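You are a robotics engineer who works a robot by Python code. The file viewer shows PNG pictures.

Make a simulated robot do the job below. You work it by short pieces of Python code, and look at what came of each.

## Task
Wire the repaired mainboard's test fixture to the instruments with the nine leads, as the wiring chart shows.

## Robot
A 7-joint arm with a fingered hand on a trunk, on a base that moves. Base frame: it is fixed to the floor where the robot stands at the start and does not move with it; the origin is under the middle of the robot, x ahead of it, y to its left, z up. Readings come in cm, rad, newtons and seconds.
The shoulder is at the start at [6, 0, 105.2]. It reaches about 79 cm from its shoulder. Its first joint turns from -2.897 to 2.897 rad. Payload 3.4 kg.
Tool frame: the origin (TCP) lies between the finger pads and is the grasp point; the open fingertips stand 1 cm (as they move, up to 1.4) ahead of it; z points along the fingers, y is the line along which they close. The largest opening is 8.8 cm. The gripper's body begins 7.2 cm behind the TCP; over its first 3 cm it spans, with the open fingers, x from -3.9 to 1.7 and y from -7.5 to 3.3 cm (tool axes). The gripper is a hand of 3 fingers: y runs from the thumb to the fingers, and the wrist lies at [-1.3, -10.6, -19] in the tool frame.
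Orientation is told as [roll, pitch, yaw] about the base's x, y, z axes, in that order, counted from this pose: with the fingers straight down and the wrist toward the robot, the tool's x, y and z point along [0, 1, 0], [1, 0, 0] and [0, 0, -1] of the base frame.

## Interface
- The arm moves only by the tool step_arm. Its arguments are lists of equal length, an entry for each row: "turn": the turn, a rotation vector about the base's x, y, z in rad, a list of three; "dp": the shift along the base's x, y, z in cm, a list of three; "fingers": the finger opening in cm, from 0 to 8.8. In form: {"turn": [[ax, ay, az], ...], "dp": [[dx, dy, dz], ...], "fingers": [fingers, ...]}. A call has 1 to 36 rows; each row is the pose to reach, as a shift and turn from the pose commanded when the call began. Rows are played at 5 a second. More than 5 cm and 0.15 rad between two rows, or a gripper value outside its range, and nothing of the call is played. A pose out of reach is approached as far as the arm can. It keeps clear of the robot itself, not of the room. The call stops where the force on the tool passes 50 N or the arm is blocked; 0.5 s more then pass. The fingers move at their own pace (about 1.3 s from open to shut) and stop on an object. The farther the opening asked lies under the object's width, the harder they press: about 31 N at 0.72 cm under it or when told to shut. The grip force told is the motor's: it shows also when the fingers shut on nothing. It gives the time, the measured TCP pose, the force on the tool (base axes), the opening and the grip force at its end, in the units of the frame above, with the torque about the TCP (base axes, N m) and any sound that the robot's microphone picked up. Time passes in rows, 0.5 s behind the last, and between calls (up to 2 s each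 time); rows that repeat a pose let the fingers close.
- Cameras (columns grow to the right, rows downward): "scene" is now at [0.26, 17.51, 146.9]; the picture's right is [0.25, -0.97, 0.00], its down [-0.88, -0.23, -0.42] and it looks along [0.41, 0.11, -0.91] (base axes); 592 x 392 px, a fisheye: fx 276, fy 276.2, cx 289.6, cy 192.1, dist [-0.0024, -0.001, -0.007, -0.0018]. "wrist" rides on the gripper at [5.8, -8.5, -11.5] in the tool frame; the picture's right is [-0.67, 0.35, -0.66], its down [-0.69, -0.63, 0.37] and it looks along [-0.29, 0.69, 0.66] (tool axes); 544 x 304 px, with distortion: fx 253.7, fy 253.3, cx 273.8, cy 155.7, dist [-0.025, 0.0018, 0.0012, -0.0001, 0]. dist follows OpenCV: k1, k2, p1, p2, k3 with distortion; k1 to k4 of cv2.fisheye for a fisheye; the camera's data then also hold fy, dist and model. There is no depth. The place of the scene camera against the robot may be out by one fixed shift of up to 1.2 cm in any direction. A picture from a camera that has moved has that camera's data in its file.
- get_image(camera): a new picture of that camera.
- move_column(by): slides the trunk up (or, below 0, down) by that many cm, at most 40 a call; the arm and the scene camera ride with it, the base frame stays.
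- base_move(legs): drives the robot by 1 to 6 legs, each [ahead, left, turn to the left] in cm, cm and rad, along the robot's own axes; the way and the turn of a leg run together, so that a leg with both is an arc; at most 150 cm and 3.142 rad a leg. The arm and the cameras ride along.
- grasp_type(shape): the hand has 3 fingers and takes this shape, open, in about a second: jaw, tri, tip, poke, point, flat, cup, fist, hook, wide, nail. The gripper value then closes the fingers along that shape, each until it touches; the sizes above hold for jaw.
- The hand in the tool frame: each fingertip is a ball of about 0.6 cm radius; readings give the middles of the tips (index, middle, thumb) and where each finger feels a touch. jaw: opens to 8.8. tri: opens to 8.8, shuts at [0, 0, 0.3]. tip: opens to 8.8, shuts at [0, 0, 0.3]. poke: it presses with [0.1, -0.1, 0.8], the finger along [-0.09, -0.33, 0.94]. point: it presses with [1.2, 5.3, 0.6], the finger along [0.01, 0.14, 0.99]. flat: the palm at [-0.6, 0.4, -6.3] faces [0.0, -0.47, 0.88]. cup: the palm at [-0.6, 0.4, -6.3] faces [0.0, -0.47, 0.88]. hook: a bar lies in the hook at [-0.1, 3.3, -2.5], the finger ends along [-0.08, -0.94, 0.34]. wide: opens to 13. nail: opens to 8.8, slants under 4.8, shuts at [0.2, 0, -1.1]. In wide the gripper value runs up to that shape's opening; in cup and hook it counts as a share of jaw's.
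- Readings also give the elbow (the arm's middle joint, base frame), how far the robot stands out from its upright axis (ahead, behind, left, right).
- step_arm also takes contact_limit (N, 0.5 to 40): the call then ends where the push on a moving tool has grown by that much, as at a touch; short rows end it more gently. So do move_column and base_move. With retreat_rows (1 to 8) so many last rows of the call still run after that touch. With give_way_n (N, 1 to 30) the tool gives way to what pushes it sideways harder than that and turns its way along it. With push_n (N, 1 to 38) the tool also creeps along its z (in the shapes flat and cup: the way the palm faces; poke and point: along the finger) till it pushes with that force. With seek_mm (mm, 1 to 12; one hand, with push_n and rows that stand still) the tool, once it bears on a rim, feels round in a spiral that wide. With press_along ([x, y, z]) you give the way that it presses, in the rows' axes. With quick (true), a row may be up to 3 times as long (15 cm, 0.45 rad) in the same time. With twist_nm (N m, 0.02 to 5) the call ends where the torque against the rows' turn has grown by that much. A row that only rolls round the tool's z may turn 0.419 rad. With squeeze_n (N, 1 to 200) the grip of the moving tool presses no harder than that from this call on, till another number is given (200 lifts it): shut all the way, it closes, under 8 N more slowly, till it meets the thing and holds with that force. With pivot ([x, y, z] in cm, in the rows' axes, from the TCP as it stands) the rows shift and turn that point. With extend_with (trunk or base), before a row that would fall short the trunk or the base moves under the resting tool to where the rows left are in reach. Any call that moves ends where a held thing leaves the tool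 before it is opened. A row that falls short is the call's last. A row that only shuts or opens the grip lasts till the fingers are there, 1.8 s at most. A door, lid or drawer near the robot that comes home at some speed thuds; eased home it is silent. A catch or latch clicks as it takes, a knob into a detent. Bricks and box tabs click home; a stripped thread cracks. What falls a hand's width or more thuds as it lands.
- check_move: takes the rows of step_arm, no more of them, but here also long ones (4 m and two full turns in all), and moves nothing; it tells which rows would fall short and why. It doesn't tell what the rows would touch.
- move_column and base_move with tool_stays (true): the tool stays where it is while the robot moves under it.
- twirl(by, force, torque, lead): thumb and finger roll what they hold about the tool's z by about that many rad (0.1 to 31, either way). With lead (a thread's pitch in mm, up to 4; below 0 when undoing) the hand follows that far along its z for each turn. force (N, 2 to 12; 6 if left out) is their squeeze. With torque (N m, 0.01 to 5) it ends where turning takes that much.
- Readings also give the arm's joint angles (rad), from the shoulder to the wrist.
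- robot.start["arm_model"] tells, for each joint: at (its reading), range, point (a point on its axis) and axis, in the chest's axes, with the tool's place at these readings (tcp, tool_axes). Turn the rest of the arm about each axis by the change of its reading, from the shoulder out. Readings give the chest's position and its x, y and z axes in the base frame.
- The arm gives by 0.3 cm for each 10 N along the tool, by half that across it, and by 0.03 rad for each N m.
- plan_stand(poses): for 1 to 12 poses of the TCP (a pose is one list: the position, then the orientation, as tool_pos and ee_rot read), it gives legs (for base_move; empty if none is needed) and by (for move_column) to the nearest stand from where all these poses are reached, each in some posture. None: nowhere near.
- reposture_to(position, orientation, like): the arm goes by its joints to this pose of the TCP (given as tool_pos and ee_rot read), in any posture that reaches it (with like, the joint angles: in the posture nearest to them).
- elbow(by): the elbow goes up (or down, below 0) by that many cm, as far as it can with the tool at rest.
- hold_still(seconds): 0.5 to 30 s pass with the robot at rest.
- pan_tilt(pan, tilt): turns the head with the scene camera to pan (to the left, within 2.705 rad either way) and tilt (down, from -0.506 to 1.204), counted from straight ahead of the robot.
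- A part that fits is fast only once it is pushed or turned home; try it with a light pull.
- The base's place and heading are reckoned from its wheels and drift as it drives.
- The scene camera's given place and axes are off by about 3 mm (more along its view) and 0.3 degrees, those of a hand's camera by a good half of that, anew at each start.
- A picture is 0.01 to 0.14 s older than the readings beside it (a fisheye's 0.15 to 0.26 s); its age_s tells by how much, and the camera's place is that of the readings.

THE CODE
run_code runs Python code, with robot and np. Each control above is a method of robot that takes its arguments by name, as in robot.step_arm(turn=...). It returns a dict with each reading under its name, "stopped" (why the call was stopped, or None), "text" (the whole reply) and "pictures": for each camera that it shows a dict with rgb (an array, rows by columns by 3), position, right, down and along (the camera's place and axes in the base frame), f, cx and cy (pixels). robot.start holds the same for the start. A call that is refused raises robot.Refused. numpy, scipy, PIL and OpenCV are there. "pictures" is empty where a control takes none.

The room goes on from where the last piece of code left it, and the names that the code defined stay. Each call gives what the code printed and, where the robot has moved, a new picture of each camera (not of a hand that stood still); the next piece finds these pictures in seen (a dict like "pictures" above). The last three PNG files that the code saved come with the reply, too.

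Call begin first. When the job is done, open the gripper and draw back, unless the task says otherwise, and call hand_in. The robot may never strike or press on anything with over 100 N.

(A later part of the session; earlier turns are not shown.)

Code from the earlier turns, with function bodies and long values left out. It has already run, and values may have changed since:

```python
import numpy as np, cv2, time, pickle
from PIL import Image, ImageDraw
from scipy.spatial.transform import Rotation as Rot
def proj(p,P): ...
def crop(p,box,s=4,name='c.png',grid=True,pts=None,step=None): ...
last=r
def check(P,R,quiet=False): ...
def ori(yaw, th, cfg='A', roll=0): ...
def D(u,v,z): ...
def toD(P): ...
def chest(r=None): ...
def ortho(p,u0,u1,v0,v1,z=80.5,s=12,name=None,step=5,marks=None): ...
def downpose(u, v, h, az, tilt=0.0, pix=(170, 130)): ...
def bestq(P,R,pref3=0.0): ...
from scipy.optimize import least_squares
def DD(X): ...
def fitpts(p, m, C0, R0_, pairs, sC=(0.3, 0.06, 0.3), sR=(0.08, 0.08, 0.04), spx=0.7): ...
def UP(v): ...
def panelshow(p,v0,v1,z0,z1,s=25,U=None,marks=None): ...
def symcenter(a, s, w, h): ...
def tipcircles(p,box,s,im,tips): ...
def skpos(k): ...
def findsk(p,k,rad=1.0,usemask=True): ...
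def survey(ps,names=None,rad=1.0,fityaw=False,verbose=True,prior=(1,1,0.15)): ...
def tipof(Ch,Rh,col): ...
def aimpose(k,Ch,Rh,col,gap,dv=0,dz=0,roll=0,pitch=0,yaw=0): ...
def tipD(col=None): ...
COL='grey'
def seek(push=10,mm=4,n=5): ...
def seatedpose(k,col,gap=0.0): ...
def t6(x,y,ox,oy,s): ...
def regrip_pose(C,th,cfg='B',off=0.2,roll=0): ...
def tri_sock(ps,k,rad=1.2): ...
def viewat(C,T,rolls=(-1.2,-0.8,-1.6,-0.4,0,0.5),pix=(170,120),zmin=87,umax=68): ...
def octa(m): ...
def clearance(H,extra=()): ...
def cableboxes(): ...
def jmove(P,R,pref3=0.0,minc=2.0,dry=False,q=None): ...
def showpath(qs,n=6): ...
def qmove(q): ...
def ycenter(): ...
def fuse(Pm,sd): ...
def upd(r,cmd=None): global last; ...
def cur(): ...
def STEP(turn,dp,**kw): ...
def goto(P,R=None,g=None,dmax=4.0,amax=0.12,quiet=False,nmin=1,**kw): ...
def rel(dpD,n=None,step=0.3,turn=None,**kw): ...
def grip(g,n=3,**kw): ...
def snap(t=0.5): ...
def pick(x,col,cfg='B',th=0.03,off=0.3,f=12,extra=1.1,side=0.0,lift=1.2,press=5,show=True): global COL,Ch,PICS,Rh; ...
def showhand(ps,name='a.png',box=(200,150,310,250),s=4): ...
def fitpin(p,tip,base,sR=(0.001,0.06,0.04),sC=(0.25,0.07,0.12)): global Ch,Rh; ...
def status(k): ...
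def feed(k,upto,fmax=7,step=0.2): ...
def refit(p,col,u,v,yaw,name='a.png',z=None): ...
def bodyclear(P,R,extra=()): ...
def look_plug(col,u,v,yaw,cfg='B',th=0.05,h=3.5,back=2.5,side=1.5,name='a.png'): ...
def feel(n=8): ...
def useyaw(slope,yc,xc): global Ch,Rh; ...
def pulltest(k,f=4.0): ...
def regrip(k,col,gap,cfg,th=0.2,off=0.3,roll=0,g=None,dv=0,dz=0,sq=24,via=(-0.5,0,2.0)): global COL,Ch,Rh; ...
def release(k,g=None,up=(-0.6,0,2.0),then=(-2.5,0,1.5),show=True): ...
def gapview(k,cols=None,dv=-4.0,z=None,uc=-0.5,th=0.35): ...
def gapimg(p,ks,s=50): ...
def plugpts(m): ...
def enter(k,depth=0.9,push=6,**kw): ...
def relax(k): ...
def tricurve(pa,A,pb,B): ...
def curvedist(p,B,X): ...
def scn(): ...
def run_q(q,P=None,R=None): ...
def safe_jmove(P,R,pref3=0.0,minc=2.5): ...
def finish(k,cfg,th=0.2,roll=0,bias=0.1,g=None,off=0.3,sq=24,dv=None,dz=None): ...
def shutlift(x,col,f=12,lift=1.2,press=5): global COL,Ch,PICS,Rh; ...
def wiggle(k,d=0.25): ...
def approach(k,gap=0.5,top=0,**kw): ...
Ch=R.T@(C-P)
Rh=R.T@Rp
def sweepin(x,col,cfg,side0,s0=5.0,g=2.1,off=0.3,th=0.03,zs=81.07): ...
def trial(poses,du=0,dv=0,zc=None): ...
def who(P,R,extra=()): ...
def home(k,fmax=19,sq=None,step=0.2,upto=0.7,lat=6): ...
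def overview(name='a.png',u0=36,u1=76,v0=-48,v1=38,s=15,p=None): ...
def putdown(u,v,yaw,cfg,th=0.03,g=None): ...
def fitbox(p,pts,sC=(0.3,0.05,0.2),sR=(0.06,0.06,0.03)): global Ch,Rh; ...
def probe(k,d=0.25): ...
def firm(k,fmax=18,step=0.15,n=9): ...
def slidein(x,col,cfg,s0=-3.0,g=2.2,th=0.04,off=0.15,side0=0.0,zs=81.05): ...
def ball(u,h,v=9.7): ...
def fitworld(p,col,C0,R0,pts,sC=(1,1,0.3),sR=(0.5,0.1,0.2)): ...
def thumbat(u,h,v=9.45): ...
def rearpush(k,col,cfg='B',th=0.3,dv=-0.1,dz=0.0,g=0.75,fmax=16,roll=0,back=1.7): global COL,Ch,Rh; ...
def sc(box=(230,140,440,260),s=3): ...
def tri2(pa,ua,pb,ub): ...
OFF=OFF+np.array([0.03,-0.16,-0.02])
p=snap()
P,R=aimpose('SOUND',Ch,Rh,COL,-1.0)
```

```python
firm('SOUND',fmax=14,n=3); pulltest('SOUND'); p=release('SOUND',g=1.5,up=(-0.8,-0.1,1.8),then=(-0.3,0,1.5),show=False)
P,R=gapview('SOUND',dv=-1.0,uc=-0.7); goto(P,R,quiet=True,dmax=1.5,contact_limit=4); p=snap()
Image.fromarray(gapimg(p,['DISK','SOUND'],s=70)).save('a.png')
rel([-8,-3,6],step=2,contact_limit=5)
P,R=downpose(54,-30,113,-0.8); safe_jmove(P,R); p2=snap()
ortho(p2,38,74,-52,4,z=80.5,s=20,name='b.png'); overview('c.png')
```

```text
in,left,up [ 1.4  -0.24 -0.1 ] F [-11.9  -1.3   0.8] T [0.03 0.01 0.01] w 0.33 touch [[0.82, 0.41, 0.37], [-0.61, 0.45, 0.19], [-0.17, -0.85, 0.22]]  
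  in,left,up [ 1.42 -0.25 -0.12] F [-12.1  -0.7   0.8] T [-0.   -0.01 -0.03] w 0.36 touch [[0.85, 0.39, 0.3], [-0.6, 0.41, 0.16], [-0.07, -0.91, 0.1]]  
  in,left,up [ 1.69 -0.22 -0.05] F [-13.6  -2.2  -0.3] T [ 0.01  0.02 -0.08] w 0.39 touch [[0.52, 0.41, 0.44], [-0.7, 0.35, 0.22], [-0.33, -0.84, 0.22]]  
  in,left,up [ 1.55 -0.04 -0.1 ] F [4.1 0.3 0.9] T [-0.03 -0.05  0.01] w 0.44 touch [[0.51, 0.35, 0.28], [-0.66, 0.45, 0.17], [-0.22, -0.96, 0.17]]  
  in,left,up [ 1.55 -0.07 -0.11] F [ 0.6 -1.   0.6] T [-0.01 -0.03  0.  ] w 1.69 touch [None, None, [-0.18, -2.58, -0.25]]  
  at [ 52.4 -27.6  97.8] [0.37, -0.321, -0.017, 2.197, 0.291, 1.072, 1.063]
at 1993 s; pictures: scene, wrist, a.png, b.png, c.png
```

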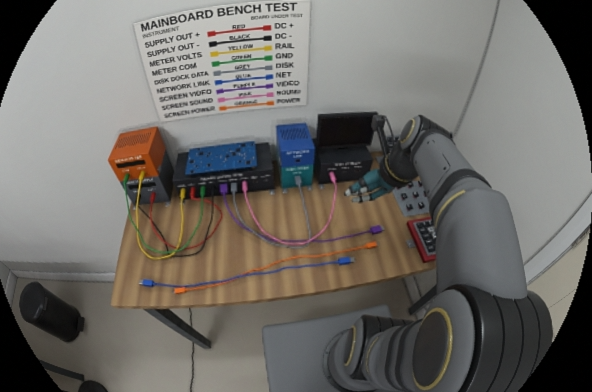

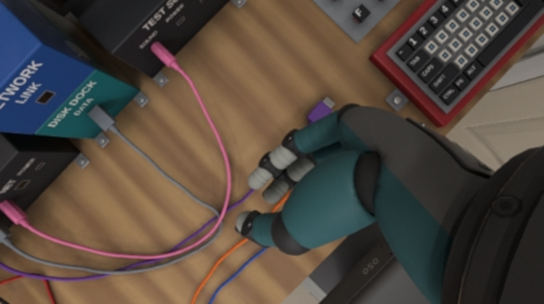

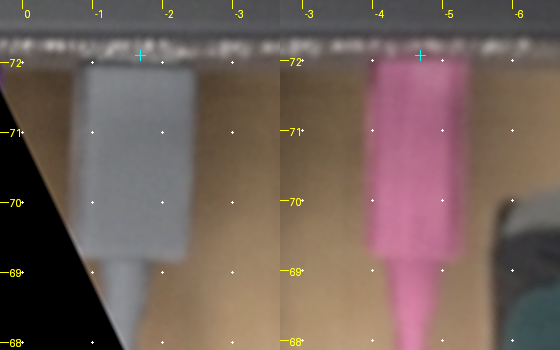

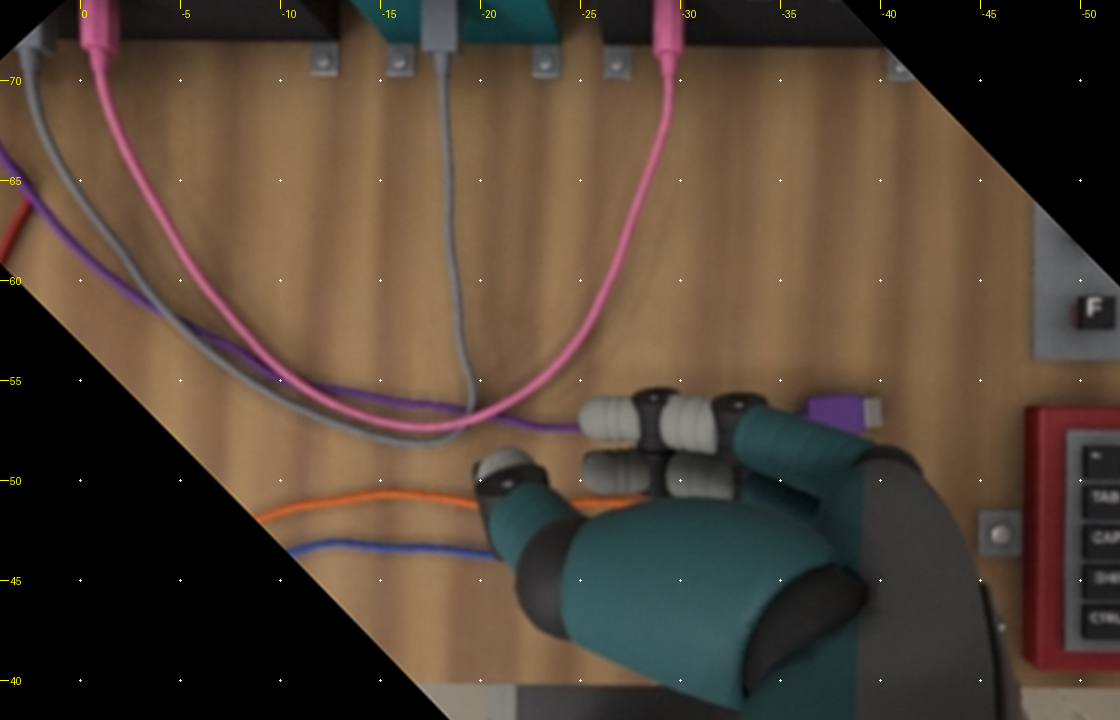

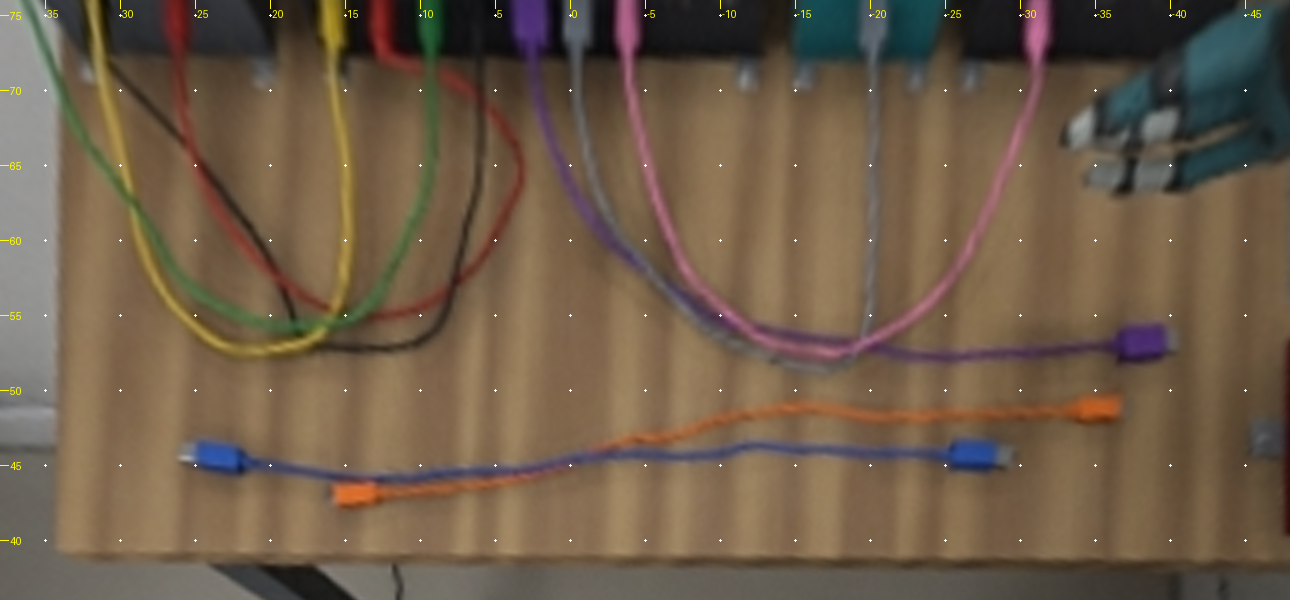

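```python
R=ori(-1.5,0.08,'A')
ps=[(D(53.3,-37.4,81),R),(D(51,-38,85),R),(D(52,-38,90),R),regrip_pose(seatedpose('sVIDEO','purple')[0],0.1,'A',0.3,0),(D(49,-34.5,81),R),(D(45.8,-26,81),R),(D(45.8,-22,81),ori(-1.5,0.08,'A'))]
for zc in (97.5,91,85,79): print(zc,trial(ps,0,0,zc))
for th in (0.08,0.12,0.16,0.2): print(th,who(*regrip_pose(seatedpose('sVIDEO','purple')[0],th,'A',0.3,0))[:2])
```

```text
97.5 [(0.08, 0.32), (0.05, 0.42), (0.15, 0.53), (0.54, 1.47), None, None, None]
91 [(0.14, 0.43), (0.15, 0.59), (0.28, 0.73), (0.39, 1.62), None, None, None]
85 [(0.24, 0.61), (0.28, 0.78), (0.45, 0.91), (0.2, 1.81), (0.07, 0.65), None, None]
79 [(0.39, 0.79), (0.46, 0.95), (0.65, 1.08), None, (0.23, 0.84), (0.07, 0.86), (0.07, 0.87)]
0.08 [(0.9, 8, [-3.9, -7.5, -7.2], [73.5, -45.1, 92.2], 0.5), (0.9, 8, [1.7, -7.5, -7.2], [67.9, -45.1, 91.8], 0.5)]
0.12 [(0.9, 8, [-3.9, -7.5, -7.2], [73.2, -45.1, 92.4], 0.5), (1.0, 8, [1.7, -7.5, -7.2], [67.6, -45.1, 91.7], 0.5)]
0.16 [(0.9, 8, [-3.9, -7.5, -7.2], [72.8, -45.1, 92.5], 0.5), (1.1, 8, [1.7, -7.5, -7.2], [67.3, -45.1, 91.6], 0.5)]
0.2 [(0.9, 8, [-3.9, -7.5, -7.2], [72.5, -45.1, 92.6], 0.5), (1.2, 8, [1.7, -7.5, -7.2], [67.0, -45.1, 91.5], 0.5)]
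at 1993 s; pictures: none, as the robot has not moved
```

```python
r=upd(robot.move_column(by=-12.5,tool_stays=True)); print(toD(chest()[0]),r['stopped'])
safe_jmove(D(52,-38,90),ori(-1.5,0.08,'A')); grip(2.9,2)
x,p=look_plug('purple',53.3,-37.7,-1.5,'A',back=-0.5,side=2.0)
```

```text
[ 15.609 -23.883  85.26 ] None
  at [ 52.  -38.1  89.9] [0.555, -0.386, -0.054, 2.117, 0.415, 0.888, -0.892]
clear 7.3
fit [ 53.257 -37.733  -1.522] 0.01 [0.562, -0.38, -0.056, 2.285, 0.515, 0.759, -1.004]
at 2004 s; pictures: scene, wrist, a.png
```

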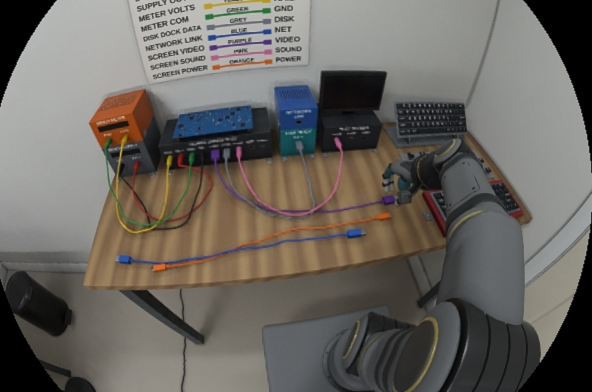

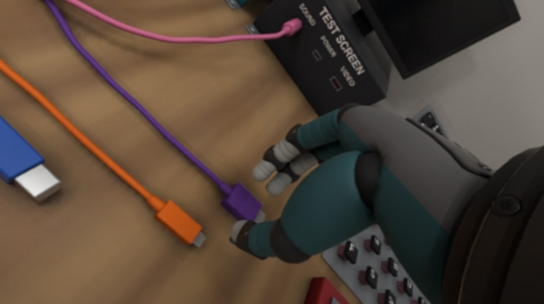

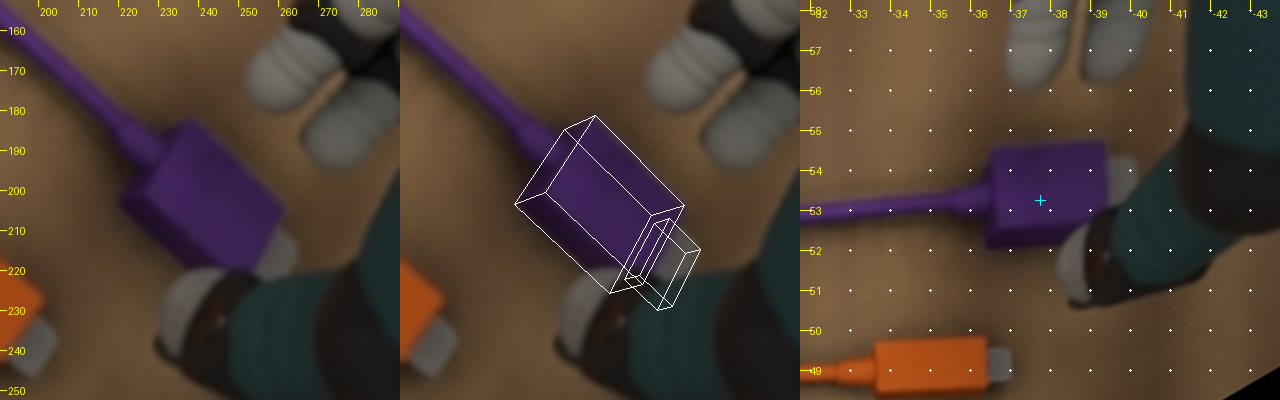

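```python
pc=pick([53.28,-37.8,-1.52],'purple','A',th=0.07,f=15,extra=0.9,off=0.25)
goto(D(56,-37,86),ori(-1.1,0.07,'A'),dmax=1.2,amax=0.08,contact_limit=4)
r=upd(robot.move_column(by=13,tool_stays=True)); print(toD(chest()[0]),r['stopped'])
P,R=aimpose('sVIDEO',Ch,Rh,COL,2.2,dv=0.5,dz=2.5); c=check(P,R,True)['text'][:100]; print(c)
goto(P,R,dmax=1.2,amax=0.08,contact_limit=4)
sl=feel(6); p=snap(); print(Ch,Rh[:,0]); showhand([p],'b.png',box=(215,165,295,240),s=8)
crop(p,(200,184,380,304),5,'c.png',pts=[proj(p,DD(skpos(k)))[0] for k in ('sVIDEO','sPOWER')])
```

```text
t 2005.4 pos [72.33, -25.05, 82.27] rot [-0.067, 0.002, 0.195] F [-0.2, -0.3, 0.7] T [-0.02, -0.02, 0.0] w 2.88 gf 0.0 stop None
    joint angles: [0.545, -0.295, -0.033, 2.293, 0.531, 0.641, -1.002]
    joints allow a turn about the tool's z of: [3.84, -2.618]
down: z 81.07 [[1.17, 2.05, 1.02], None, None] True
pressed z 80.93 [-0.44, -0.49, 3.11] [[1.13, 2.02, 1.0], None, None]
shut w 1.66 15.2 [1.65, 0.01, 4.9] [[1.07, 0.89, 0.81], [-0.81, 0.8, 0.29], [0.0, -1.3, 0.19]] [[0.82, 0.98, 0.44], [-0.68, 1.27, 0.31], [-0.03, -1.9, 0.21]]
by desk fit [-0.163 -0.115  0.563]
lifted w 1.38 14.7 [[0.81, 0.69, 0.43], [-0.77, 0.77, 0.32], [0.02, -1.29, 0.19]] [[0.87, 0.98, 0.42], [-0.82, 1.25, 0.27], [0.0, -1.54, 0.2]] None
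at [ 55.98 -37.01  86.03] q [0.452, -0.133, -0.152, 2.016, 0.637, 0.969, -1.405] F [ 0.2 -0.2 -0.3] w 1.41
[ 15.475 -24.035  98.12 ] None
every row is in reach
fingertips at the last pose, as now bent (base frame): [[85.1, -21.7, 87.2], [
at [ 67.13 -36.95  87.56] q [0.45, 0.791, -0.04, 1.131, 0.625, 1.518, -2.201] F [-0.2 -0.2  0. ] w 1.35
feel [[0.63, 0.72, 0.3], [-0.71, 0.8, 0.24], [-0.02, -1.28, 0.19]] dy/dx -0.064 yc -0.26 gap 2.05
[-0.163 -0.246  0.563] [-0.998  0.003  0.067]
at 2028 s; pictures: scene, wrist, a.png, b.png, c.png
```

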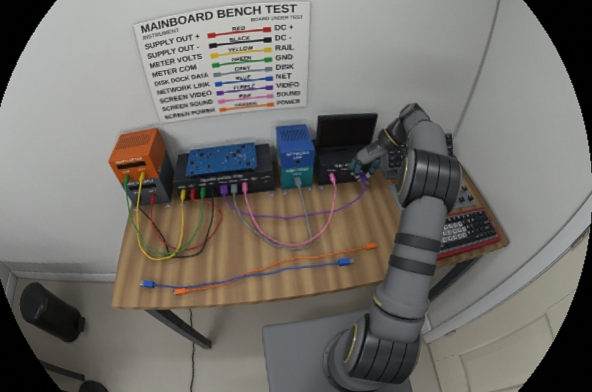

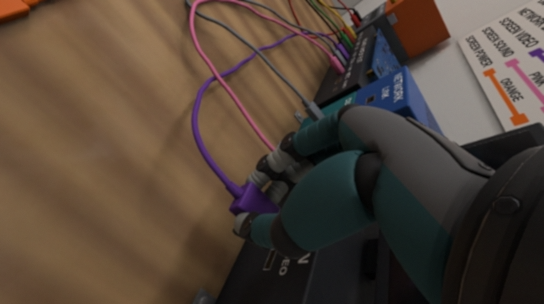

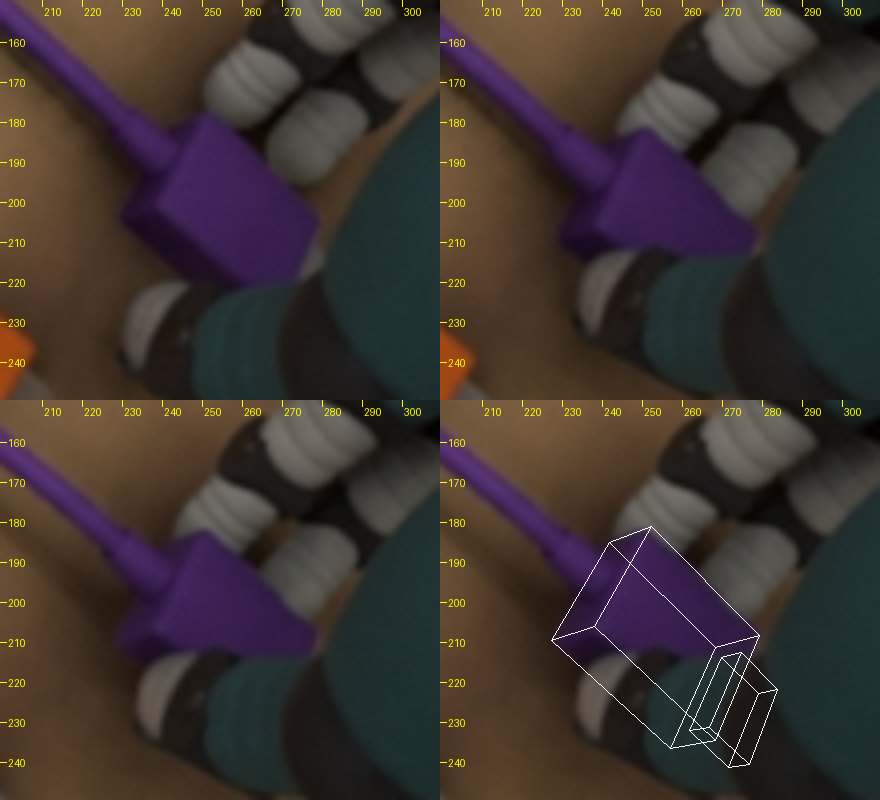

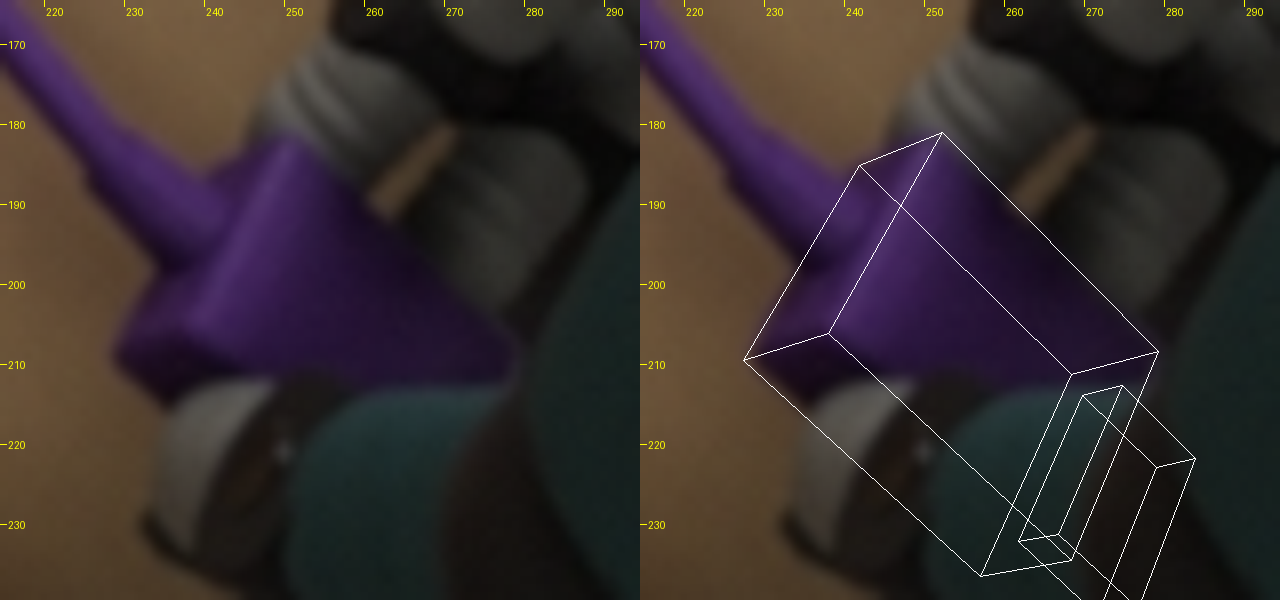

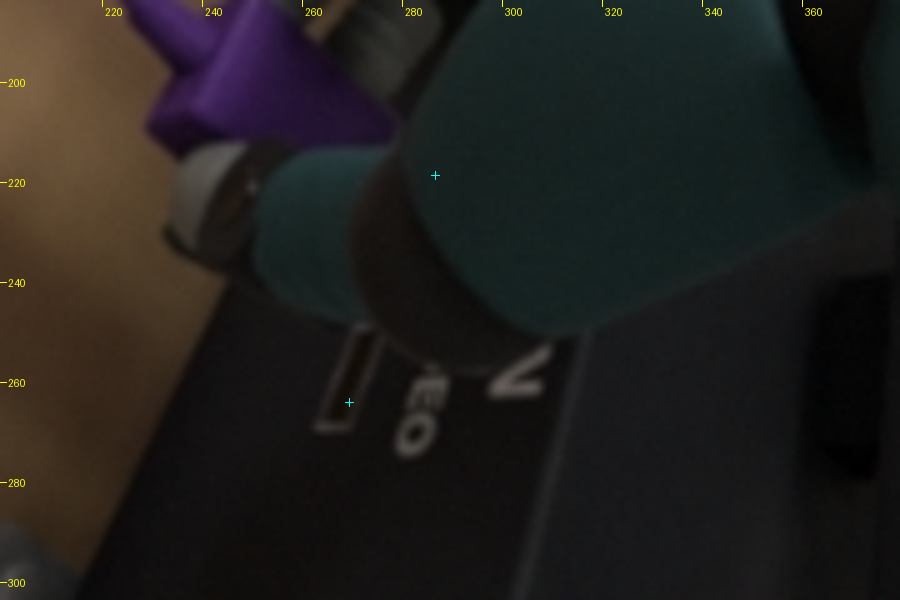

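```python
def sockdelta(p,k,px,su=0.1):
    S=least_squares(lambda d:np.r_[(proj(p,DD(skpos(k)+d))[0]-px)/0.7,d[0]/su,d[1]/1.0,d[2]/0.08],np.zeros(3)); print('socket delta',S.x); return S.x
d=sockdelta(p,'sVIDEO',(269.7,259.4))
useyaw(sl[0]*0.6,sl[1],sl[2])
fitbox(p,dict(blu=(251,180.5),bru=(238.5,205.5),brd=(228,209),flu=(279.5,208.5)))
print(Rot.from_matrix(np.diag([-1,1,-1])@Rh).as_euler('xyz'))
p=approach('sVIDEO',dv=d[1],dz=d[2])
t,F=feed('sVIDEO',0.5,fmax=5.5,step=0.15)
```

```text
socket delta [-0.068  0.312 -0.034]
tip in tool [-2.406 -0.17   0.713]
shift [ 0.024  0.007 -0.036] turn deg [-2.036 -0.69  -1.876] res [ 0.8  0.1 -0.1  0.  -0.5  0.6 -0.3 -0.7]
Ch [-0.138 -0.249  0.527] tip [-2.385 -0.236  0.649]
[-0.039  0.054  0.006]
  in,left,up [-0.61  0.38 -0.04] F [-0.1 -0.  -0.3] T [-0.02 -0.02 -0.03] w 1.41 touch [[0.73, 0.75, 0.31], [-0.7, 0.71, 0.19], [-0.03, -1.36, 0.15]]  
  in,left,up [-0.41  0.34 -0.04] F [0.  0.1 0.2] T [-0.04 -0.   -0.02] w 1.41 touch [[0.72, 0.65, 0.33], [-0.69, 0.77, 0.24], [-0.03, -1.22, 0.13]]  
  in,left,up [-0.23  0.32 -0.03] F [ 1.1  0.  -0.7] T [ 0.02  0.01 -0.03] w 1.41 touch [[0.66, 0.72, 0.34], [-0.74, 0.72, 0.25], [-0.01, -1.33, 0.25]]  
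  in,left,up [-0.09  0.3  -0.04] F [-2.2 -0.3  0. ] T [-0.03 -0.02  0.03] w 1.41 touch [[0.74, 0.74, 0.31], [-0.72, 0.77, 0.13], [0.02, -1.25, 0.18]]  
  in,left,up [ 0.03  0.16 -0.07] F [-5.1 -0.5  0.2] T [-0.03  0.02 -0.01] w 1.41 touch [[0.74, 0.69, 0.28], [-0.68, 0.77, 0.2], [0.06, -1.23, 0.24]]  
  in,left,up [ 0.09  0.15 -0.08] F [-5.9  1.1  0.6] T [ 0.01 -0.    0.02] w 1.42 touch [[0.67, 0.72, 0.25], [-0.77, 0.76, 0.21], [0.11, -1.25, 0.18]]
at 2039 s; pictures: scene, wrist
```

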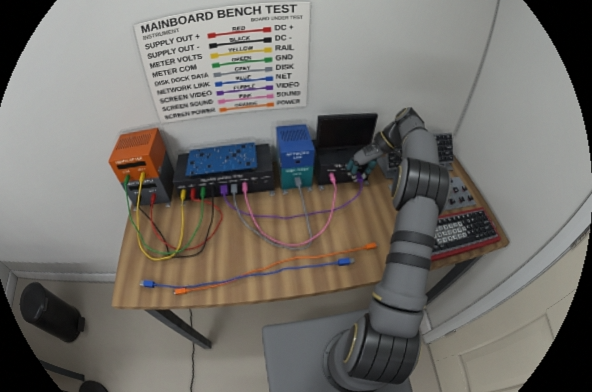

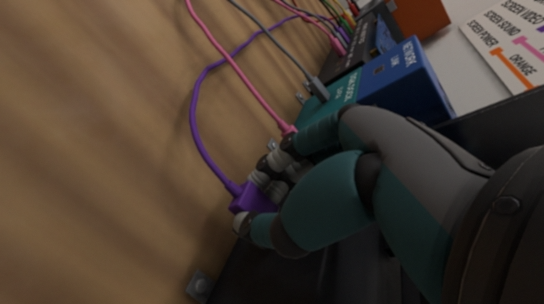

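```python
probe('sVIDEO',0.2)
```

```text
in,left,up [-0.14  0.27 -0.05] F [-0.9  0.4 -0.1] T [ 0.01 -0.02 -0.03] w 1.42 touch [[0.62, 0.65, 0.38], [-0.81, 0.81, 0.19], [0.12, -1.23, 0.21]]  
  in,left,up [-0.16  0.26  0.12] F [-2.2  0.8 -0.9] T [ 0.03  0.04 -0.01] w 1.42 touch [[0.72, 0.67, 0.28], [-0.86, 0.84, 0.16], [0.0, -1.17, 0.19]]  
  in,left,up [-0.04  0.09 -0.29] F [-3.9  0.4  0.3] T [ 0.03 -0.01  0.  ] w 1.42 touch [[0.81, 0.63, 0.24], [-0.79, 0.78, 0.14], [0.02, -1.16, 0.2]]  
  in,left,up [-0.04  0.18 -0.15] F [-1.9 -0.6 -0.3] T [-0.01  0.01 -0.02] w 1.41 touch [[0.67, 0.76, 0.3], [-0.81, 0.78, 0.19], [-0.06, -1.15, 0.18]]  
  in,left,up [-0.05  0.44 -0.05] F [-2.1  0.1 -0.1] T [-0.04  0.04 -0.04] w 1.41 touch [[0.63, 0.69, 0.3], [-0.76, 0.77, 0.15], [0.02, -1.2, 0.28]]  
  in,left,up [0.03 0.02 0.  ] F [-1.4  0.9  0.5] T [0.04 0.01 0.  ] w 1.42 touch [[0.68, 0.68, 0.34], [-0.78, 0.76, 0.15], [0.03, -1.21, 0.23]]  
  in,left,up [ 0.02  0.17 -0.22] F [-2.5 -1.2  0.9] T [ 0.03 -0.01  0.  ] w 1.42 touch [[0.71, 0.65, 0.31], [-0.78, 0.73, 0.28], [0.05, -1.3, 0.19]]
at 2048 s; pictures: scene, wrist
```

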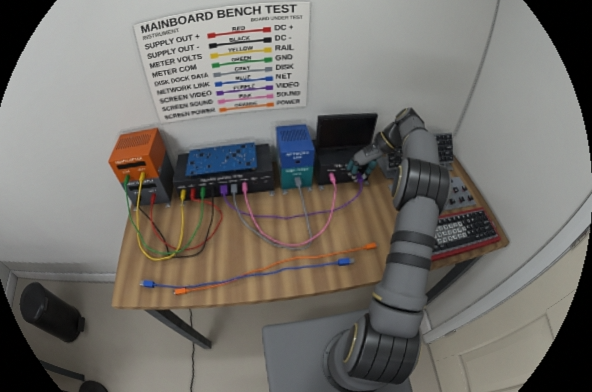

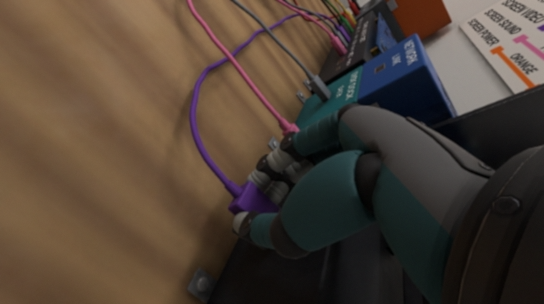

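```python
t,F=status('sVIDEO'); rel([-0.25,0,0],n=2); rel([0,0.2-t[1],-0.05-t[2]],n=2); rel([0.1,0,0],n=1); status('sVIDEO')
r=seek(7,5); status('sVIDEO')
```

```text
in,left,up [ 0.02  0.17 -0.22] F [-2.5 -1.2  0.9] T [ 0.03 -0.01  0.  ] w 1.42 touch [[0.71, 0.65, 0.31], [-0.78, 0.73, 0.28], [0.05, -1.3, 0.19]]  
  in,left,up [-0.06  0.26  0.11] F [-0.2  0.4 -0.6] T [ 0.04  0.02 -0.02] w 1.41 touch [[0.71, 0.72, 0.28], [-0.78, 0.83, 0.21], [0.02, -1.24, 0.25]]  
t 2068.4 pos [88.81, -22.49, 85.05] rot [-0.017, -0.029, 1.704] F [1.6, -2.9, -0.2] T [0.0, -0.01, -0.06] w 1.41 gf 15.1 stop None
    mean force: [-3.45, -0.52, -0.45]
    touch: [[0.62, 0.67, 0.34], [-0.69, 0.66, 0.12], [0.03, -1.31, 0.23]]
    joint angles: [0.456, 1.009, -0.003, 0.841, 0.609, 1.602, -2.101]
    joints allow a turn about the tool's z of: [4.189, -0.175]
    the tool went since the first touch: [0.33, 0.0, -0.09]
  in,left,up [ 0.38  0.15 -0.01] F [-3.5 -0.  -0.4] T [-0.   -0.01 -0.06] w 1.41 touch [[0.62, 0.67, 0.34], [-0.69, 0.66, 0.12], [0.03, -1.31, 0.23]]
at 2069 s; pictures: scene, wrist
```

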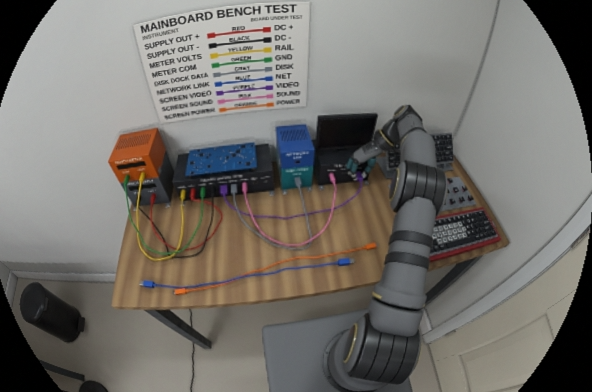

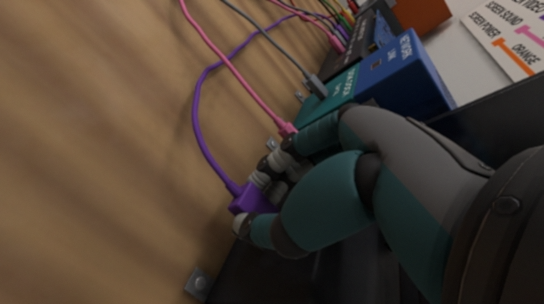

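```python
ok=home('sVIDEO',fmax=12.5,step=0.15,upto=0.4); p=snap(); showhand([p],'b.png',box=(215,165,295,240),s=6)
```

```text
in,left,up [ 0.48  0.15 -0.  ] F [-1.1 -2.7 -0.2] T [-0.    0.06 -0.08] w 1.47 touch [[0.73, 0.7, 0.28], [-0.72, 0.68, 0.13], [0.13, -1.3, 0.2]]  
  in,left,up [0.51 0.15 0.01] F [-3.9 -1.9  0.2] T [-0.01  0.05 -0.05] w 1.47 touch [[0.63, 0.76, 0.26], [-0.66, 0.7, 0.28], [0.11, -1.37, 0.17]]  
  in,left,up [ 0.54  0.15 -0.01] F [-5.5 -0.7  0.7] T [-0.04  0.04 -0.04] w 1.46 touch [[0.59, 0.8, 0.39], [-0.74, 0.73, 0.18], [0.19, -1.17, 0.17]]  
  in,left,up [ 0.61  0.2  -0.  ] F [-9.8  0.   1.1] T [ 0.01  0.04 -0.02] w 1.28 touch [[0.7, 0.91, 0.47], [-0.68, 0.72, 0.2], [0.26, -1.11, 0.21]]  
  in,left,up [0.73 0.12 0.06] F [-13.5  -0.4   0.7] T [-0.    0.05 -0.07] w 1.28 touch [[0.7, 0.88, 0.41], [-0.65, 0.8, 0.19], [0.22, -1.19, 0.21]]  
no snap grip 15.0
at 2073 s; pictures: scene, wrist, b.png
```

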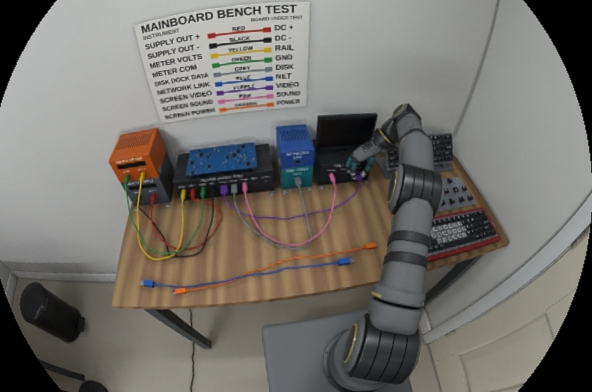

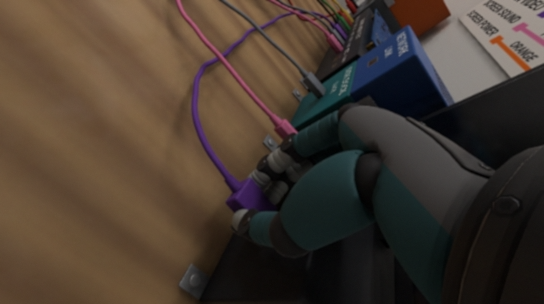

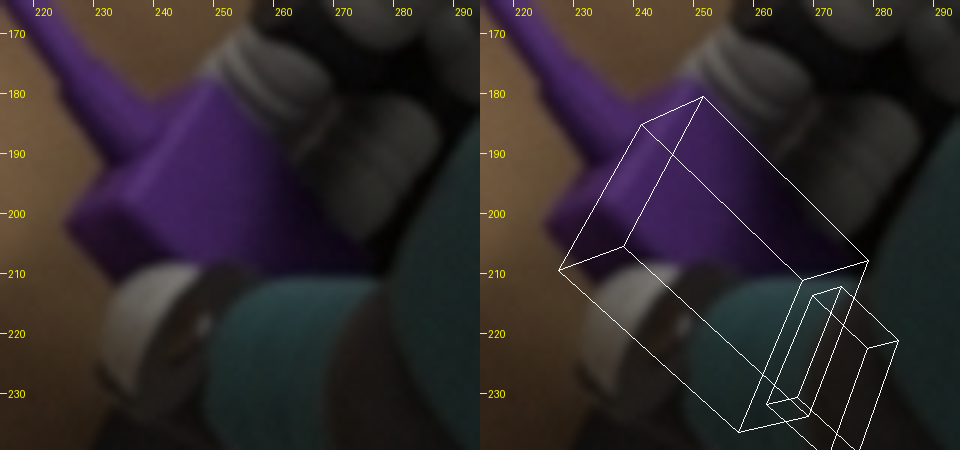

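```python
relax('sVIDEO')
for i in range(4):
    rel([-0.25,0,0],n=2); status('sVIDEO')
p=snap(); sl=feel(5); showhand([p],'b.png',box=(215,165,295,240),s=8)
```

```text
in,left,up [ 0.55  0.1  -0.12] F [ 0.3 -4.7  0.2] T [ 0.02 -0.   -0.12] w 1.42 touch [[0.73, 0.61, 0.37], [-0.8, 0.75, 0.13], [-0.14, -1.16, 0.19]]  
  in,left,up [ 0.26  0.18 -0.05] F [ 4.8 -4.  -0.1] T [-0.05 -0.03 -0.09] w 1.41 touch [[0.68, 0.66, 0.32], [-0.77, 0.7, 0.2], [-0.34, -1.36, 0.25]]  
  in,left,up [ 0.17  0.18 -0.06] F [ 9.  -3.2 -2.1] T [-0.03 -0.04 -0.08] w 1.33 touch [[0.75, 0.57, 0.25], [-0.8, 0.71, 0.18], [-0.27, -1.33, 0.21]]  
  in,left,up [-0.23  0.22 -0.06] F [-0.4  0.2 -0.5] T [ 0.04 -0.03 -0.01] w 1.37 touch [[0.77, 0.72, 0.34], [-0.76, 0.74, 0.25], [-0.12, -1.35, 0.18]]  
  in,left,up [-0.52  0.25 -0.05] F [-1.   0.  -0.4] T [ 0.01 -0.03  0.  ] w 1.29 touch [[0.82, 0.76, 0.44], [-0.74, 0.73, 0.17], [-0.07, -1.18, 0.21]]  
feel [[0.75, 0.78, 0.39], [-0.7, 0.69, 0.24], [0.01, -1.16, 0.16]] dy/dx 0.06 yc -0.21 gap 1.89
at 2081 s; pictures: scene, wrist, b.png
```

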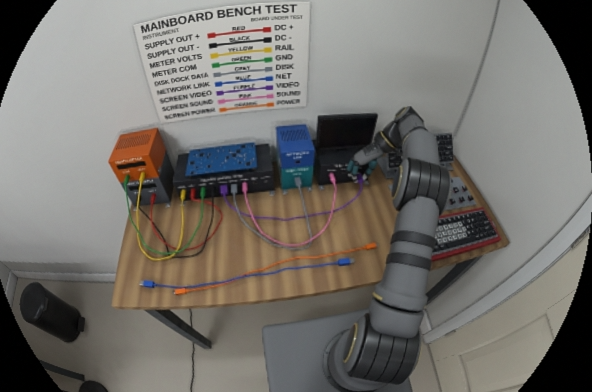

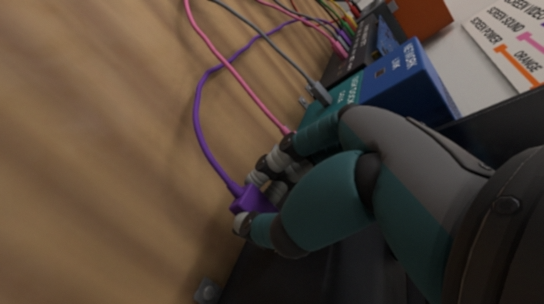

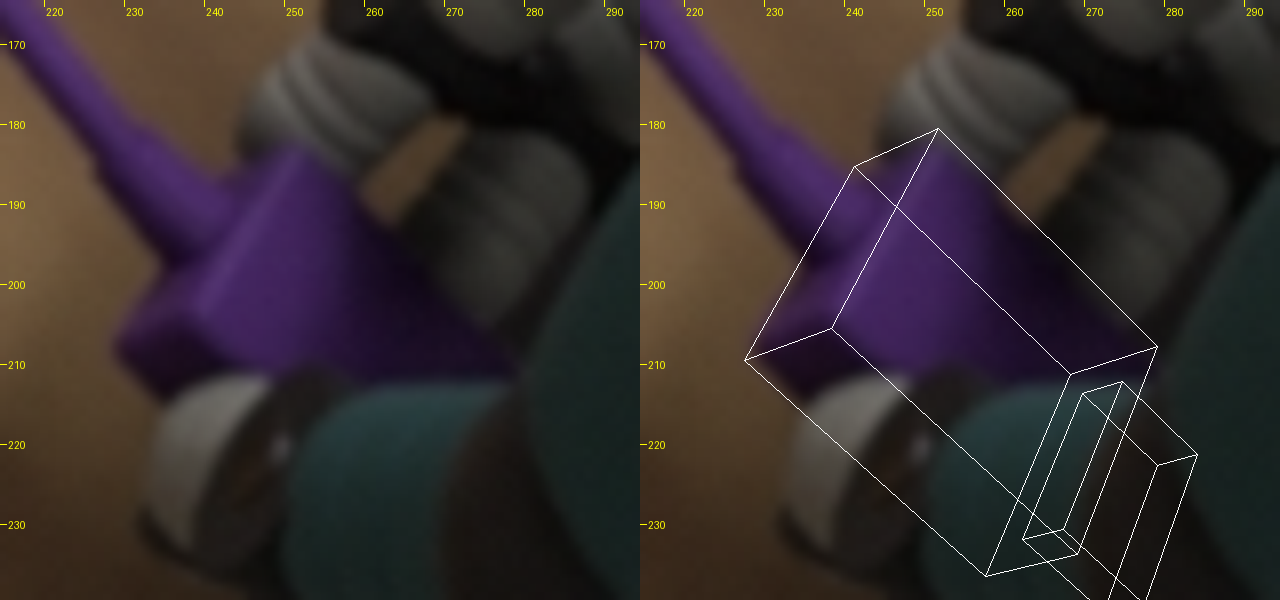

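```python
useyaw(0.04,sl[1],sl[2])
fitbox(p,dict(blu=(251.8,182),bru=(239,204.5),brd=(228.3,208),flu=(279,210.5)))
print(Rot.from_matrix(np.diag([-1,1,-1])@Rh).as_euler('xyz'))
P,R=aimpose('sVIDEO',Ch,Rh,COL,0.5,dv=-0.03,dz=-0.03); goto(P,R,dmax=0.4,quiet=True,contact_limit=4); snap(); goto(P,R,quiet=True); snap(); status('sVIDEO')
t,F=feed('sVIDEO',0.5,fmax=7,step=0.15)
```

```text
tip in tool [-2.383 -0.306  0.649]
shift [-0.085  0.001  0.129] turn deg [-2.112 -0.133 -0.977] res [ 0.9 -0.5 -0.1 -0.2 -0.5  0.9 -0.2 -0.3]
Ch [-0.223 -0.215  0.656] tip [-2.466 -0.343  0.77 ]
[-0.079  0.051 -0.057]
  in,left,up [-0.48 -0.08 -0.05] F [ 0.1  0.1 -0.5] T [0.03 0.05 0.02] w 1.25 touch [[0.8, 0.81, 0.43], [-0.69, 0.68, 0.26], [-0.02, -1.26, 0.29]]  
  in,left,up [-0.31 -0.07 -0.01] F [ 0.4  0.5 -0.4] T [ 0.    0.02 -0.04] w 1.25 touch [[0.82, 0.85, 0.31], [-0.77, 0.72, 0.33], [0.02, -1.18, 0.14]]  
  in,left,up [-0.18 -0.09 -0.01] F [0.5 0.2 0.2] T [ 0.04 -0.01  0.01] w 1.25 touch [[0.77, 0.81, 0.41], [-0.75, 0.72, 0.25], [-0.03, -1.21, 0.14]]  
  in,left,up [-0.05 -0.11 -0.04] F [0.5 0.1 0.4] T [-0.03  0.    0.  ] w 1.25 touch [[0.73, 0.8, 0.34], [-0.71, 0.64, 0.34], [0.01, -1.22, 0.2]]  
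  in,left,up [ 0.08 -0.11 -0.  ] F [-1.1 -0.3 -0.4] T [ 0.02 -0.    0.02] w 1.21 touch [[0.8, 0.79, 0.39], [-0.64, 0.73, 0.32], [0.05, -1.15, 0.15]]  
  in,left,up [ 0.2  -0.18  0.05] F [-5.7  2.   0.1] T [ 0.02 -0.   -0.02] w 1.2 touch [[0.95, 0.8, 0.41], [-0.72, 0.7, 0.33], [0.13, -1.15, 0.24]]  
  in,left,up [ 0.29 -0.27  0.11] F [-7.8  1.   1. ] T [ 0.01  0.03 -0.01] w 1.22 touch [[0.89, 0.79, 0.39], [-0.71, 0.76, 0.31], [0.14, -1.18, 0.19]]
at 2089 s; pictures: scene, wrist
```

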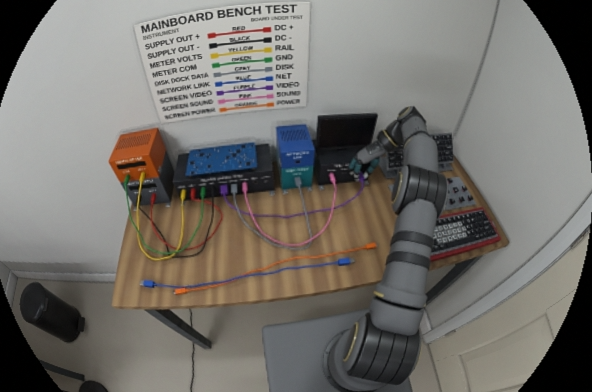

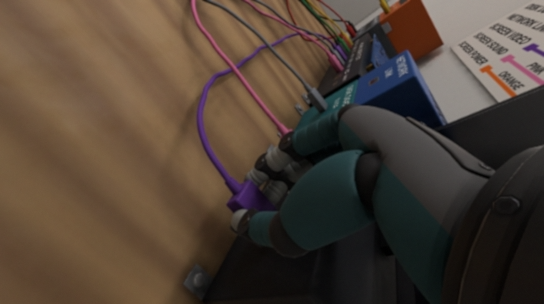

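```python
probe('sVIDEO',0.2); p=snap(); showhand([p],'b.png',box=(215,165,295,240),s=8)
```

```text
in,left,up [-0.07 -0.3   0.11] F [-2.  -0.2  0.4] T [-0.03  0.06 -0.02] w 1.31 touch [[0.81, 0.81, 0.39], [-0.69, 0.86, 0.3], [-0.03, -1.22, 0.23]]  
  in,left,up [-0.08 -0.28  0.23] F [-1.3  0.2 -0.4] T [ 0.01  0.06 -0.01] w 1.29 touch [[0.87, 0.69, 0.37], [-0.71, 0.87, 0.29], [0.07, -1.24, 0.21]]  
  in,left,up [-0.17 -0.34 -0.02] F [-1.9  0.4 -0.5] T [ 0.01 -0.   -0.02] w 1.26 touch [[0.65, 0.78, 0.38], [-0.7, 0.64, 0.31], [0.12, -1.28, 0.33]]  
  in,left,up [-0.02 -0.25  0.23] F [-1.9 -0.4 -1. ] T [-0.04  0.03 -0.05] w 1.3 touch [[0.53, 0.8, 0.3], [-0.76, 0.61, 0.29], [0.0, -1.32, 0.33]]  
  in,left,up [-0.06 -0.1   0.13] F [-0.8 -0.8 -1.3] T [-0.    0.04 -0.03] w 1.3 touch [[0.85, 0.68, 0.28], [-0.65, 0.76, 0.32], [-0.12, -1.32, 0.17]]  
  in,left,up [-0.07 -0.4   0.19] F [-0.   0.9 -1.2] T [-0.01  0.03  0.  ] w 1.32 touch [[0.82, 0.65, 0.28], [-0.69, 0.82, 0.29], [-0.04, -1.25, 0.25]]  
  in,left,up [-0.12 -0.21  0.19] F [-0.4  0.1  0.3] T [ 0.02 -0.01 -0.05] w 1.32 touch [[0.78, 0.68, 0.3], [-0.68, 0.63, 0.17], [0.08, -1.32, 0.17]]
at 2100 s; pictures: scene, wrist, b.png
```

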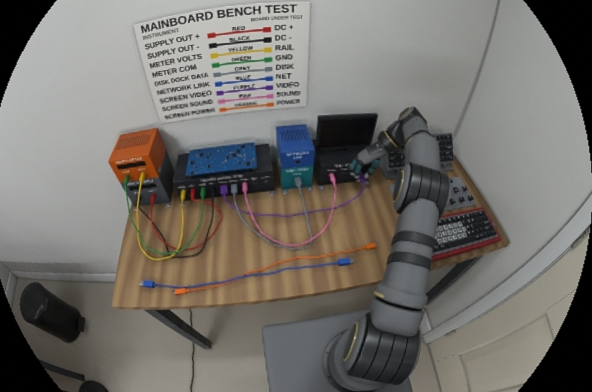

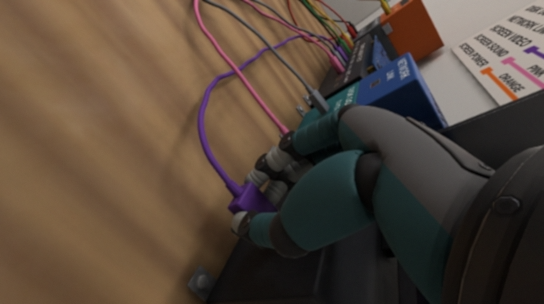

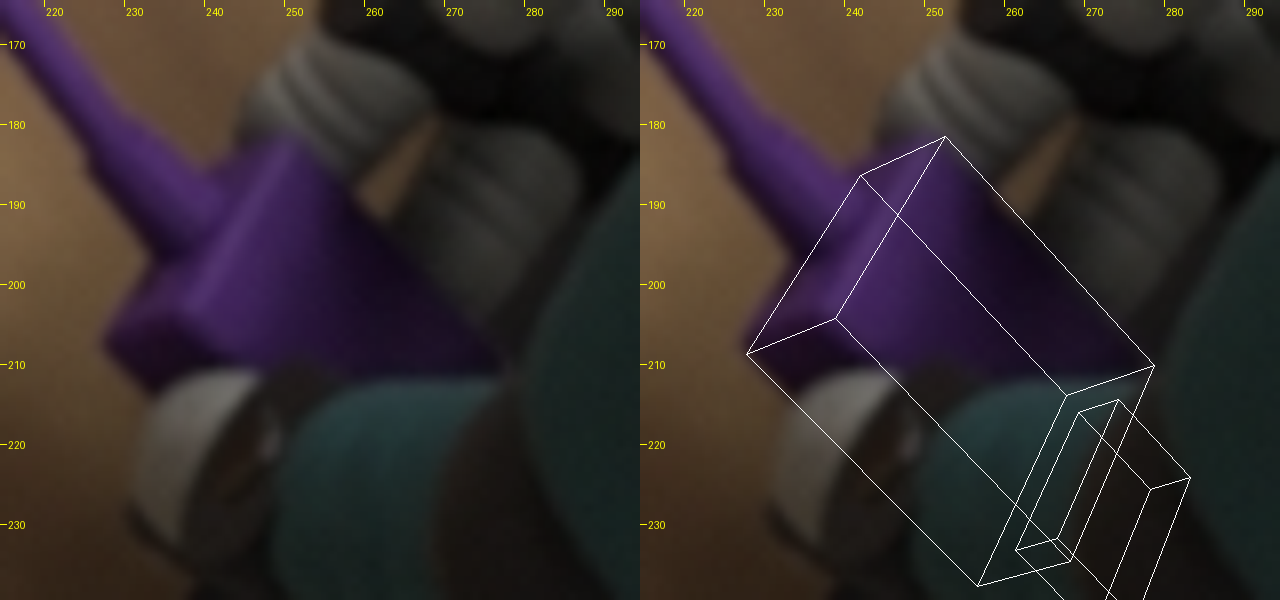

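```python
rel([-0.4,0,0],n=2)
Rh=np.diag([-1,1,-1])@Rot.from_euler('xyz',[-0.03,0.055,-0.035]).as_matrix(); Ch=np.array([-0.15,-0.22,0.55]); print(tipof(Ch,Rh,COL))
P,R=aimpose('sVIDEO',Ch,Rh,COL,0.45,dv=0.08,dz=-0.03); goto(P,R,dmax=0.4,quiet=True,contact_limit=4); snap(); goto(P,R,quiet=True); snap(); status('sVIDEO')
t,F=feed('sVIDEO',0.5,fmax=4.5,step=0.15)
if t[0]<0.35: rel([-0.1,0,0],n=1); r=seek(7,5); status('sVIDEO')
```

```text
[-2.395 -0.299  0.674]
  in,left,up [-0.52  0.09 -0.09] F [ 0.1  0.4 -0.1] T [ 0.03 -0.   -0.01] w 1.33 touch [[0.84, 0.72, 0.36], [-0.68, 0.72, 0.18], [0.11, -1.39, 0.22]]  
  in,left,up [-0.39  0.07 -0.06] F [0.2 0.8 0.3] T [-0.   -0.01 -0.01] w 1.33 touch [[0.81, 0.7, 0.34], [-0.69, 0.68, 0.14], [0.03, -1.28, 0.09]]  
  in,left,up [-0.26  0.02 -0.07] F [0.4 0.9 0.2] T [-0.02 -0.04 -0.03] w 1.33 touch [[0.83, 0.69, 0.34], [-0.71, 0.67, 0.16], [0.12, -1.34, 0.17]]  
  in,left,up [-0.05  0.04 -0.06] F [-1.2  0.9  0.4] T [ 0.01 -0.   -0.02] w 1.33 touch [[0.81, 0.68, 0.27], [-0.7, 0.7, 0.11], [0.15, -1.3, 0.26]]  
  in,left,up [0.09 0.01 0.  ] F [-1.7 -0.4 -0.3] T [0.03 0.04 0.  ] w 1.33 touch [[0.85, 0.69, 0.28], [-0.69, 0.68, 0.17], [0.13, -1.31, 0.3]]  
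  in,left,up [0.2  0.   0.01] F [-1.7 -0.  -0.2] T [0.01 0.01 0.  ] w 1.33 touch [[0.89, 0.73, 0.28], [-0.56, 0.86, 0.15], [0.01, -1.31, 0.09]]  
  in,left,up [ 0.21 -0.15  0.04] F [-5.   1.3  0.4] T [ 0.01 -0.01  0.03] w 1.33 touch [[0.76, 0.8, 0.43], [-0.6, 0.81, 0.17], [0.08, -1.14, 0.16]]  
t 2126.9 pos [88.75, -22.81, 84.75] rot [-0.053, -0.032, 1.733] F [-3.6, 1.9, 1.4] T [0.04, -0.03, 0.02] w 1.33 gf 15.1 stop None
    mean force: [-3.89, -1.08, 0.38]
    touch: [[0.7, 0.78, 0.39], [-0.76, 0.76, 0.17], [-0.02, -1.17, 0.17]]
    joint angles: [0.485, 1.014, 0.037, 0.845, 0.583, 1.59, -2.147]
    joints allow a turn about the tool's z of: [4.189, -0.349]
    the tool went since the first touch: [0.15, -0.11, -0.28]
  in,left,up [ 0.32 -0.15 -0.25] F [-4.  -0.5  0.4] T [ 0.04 -0.04  0.02] w 1.33 touch [[0.7, 0.78, 0.39], [-0.76, 0.76, 0.17], [-0.02, -1.17, 0.17]]
at 2127 s; pictures: scene, wrist
```

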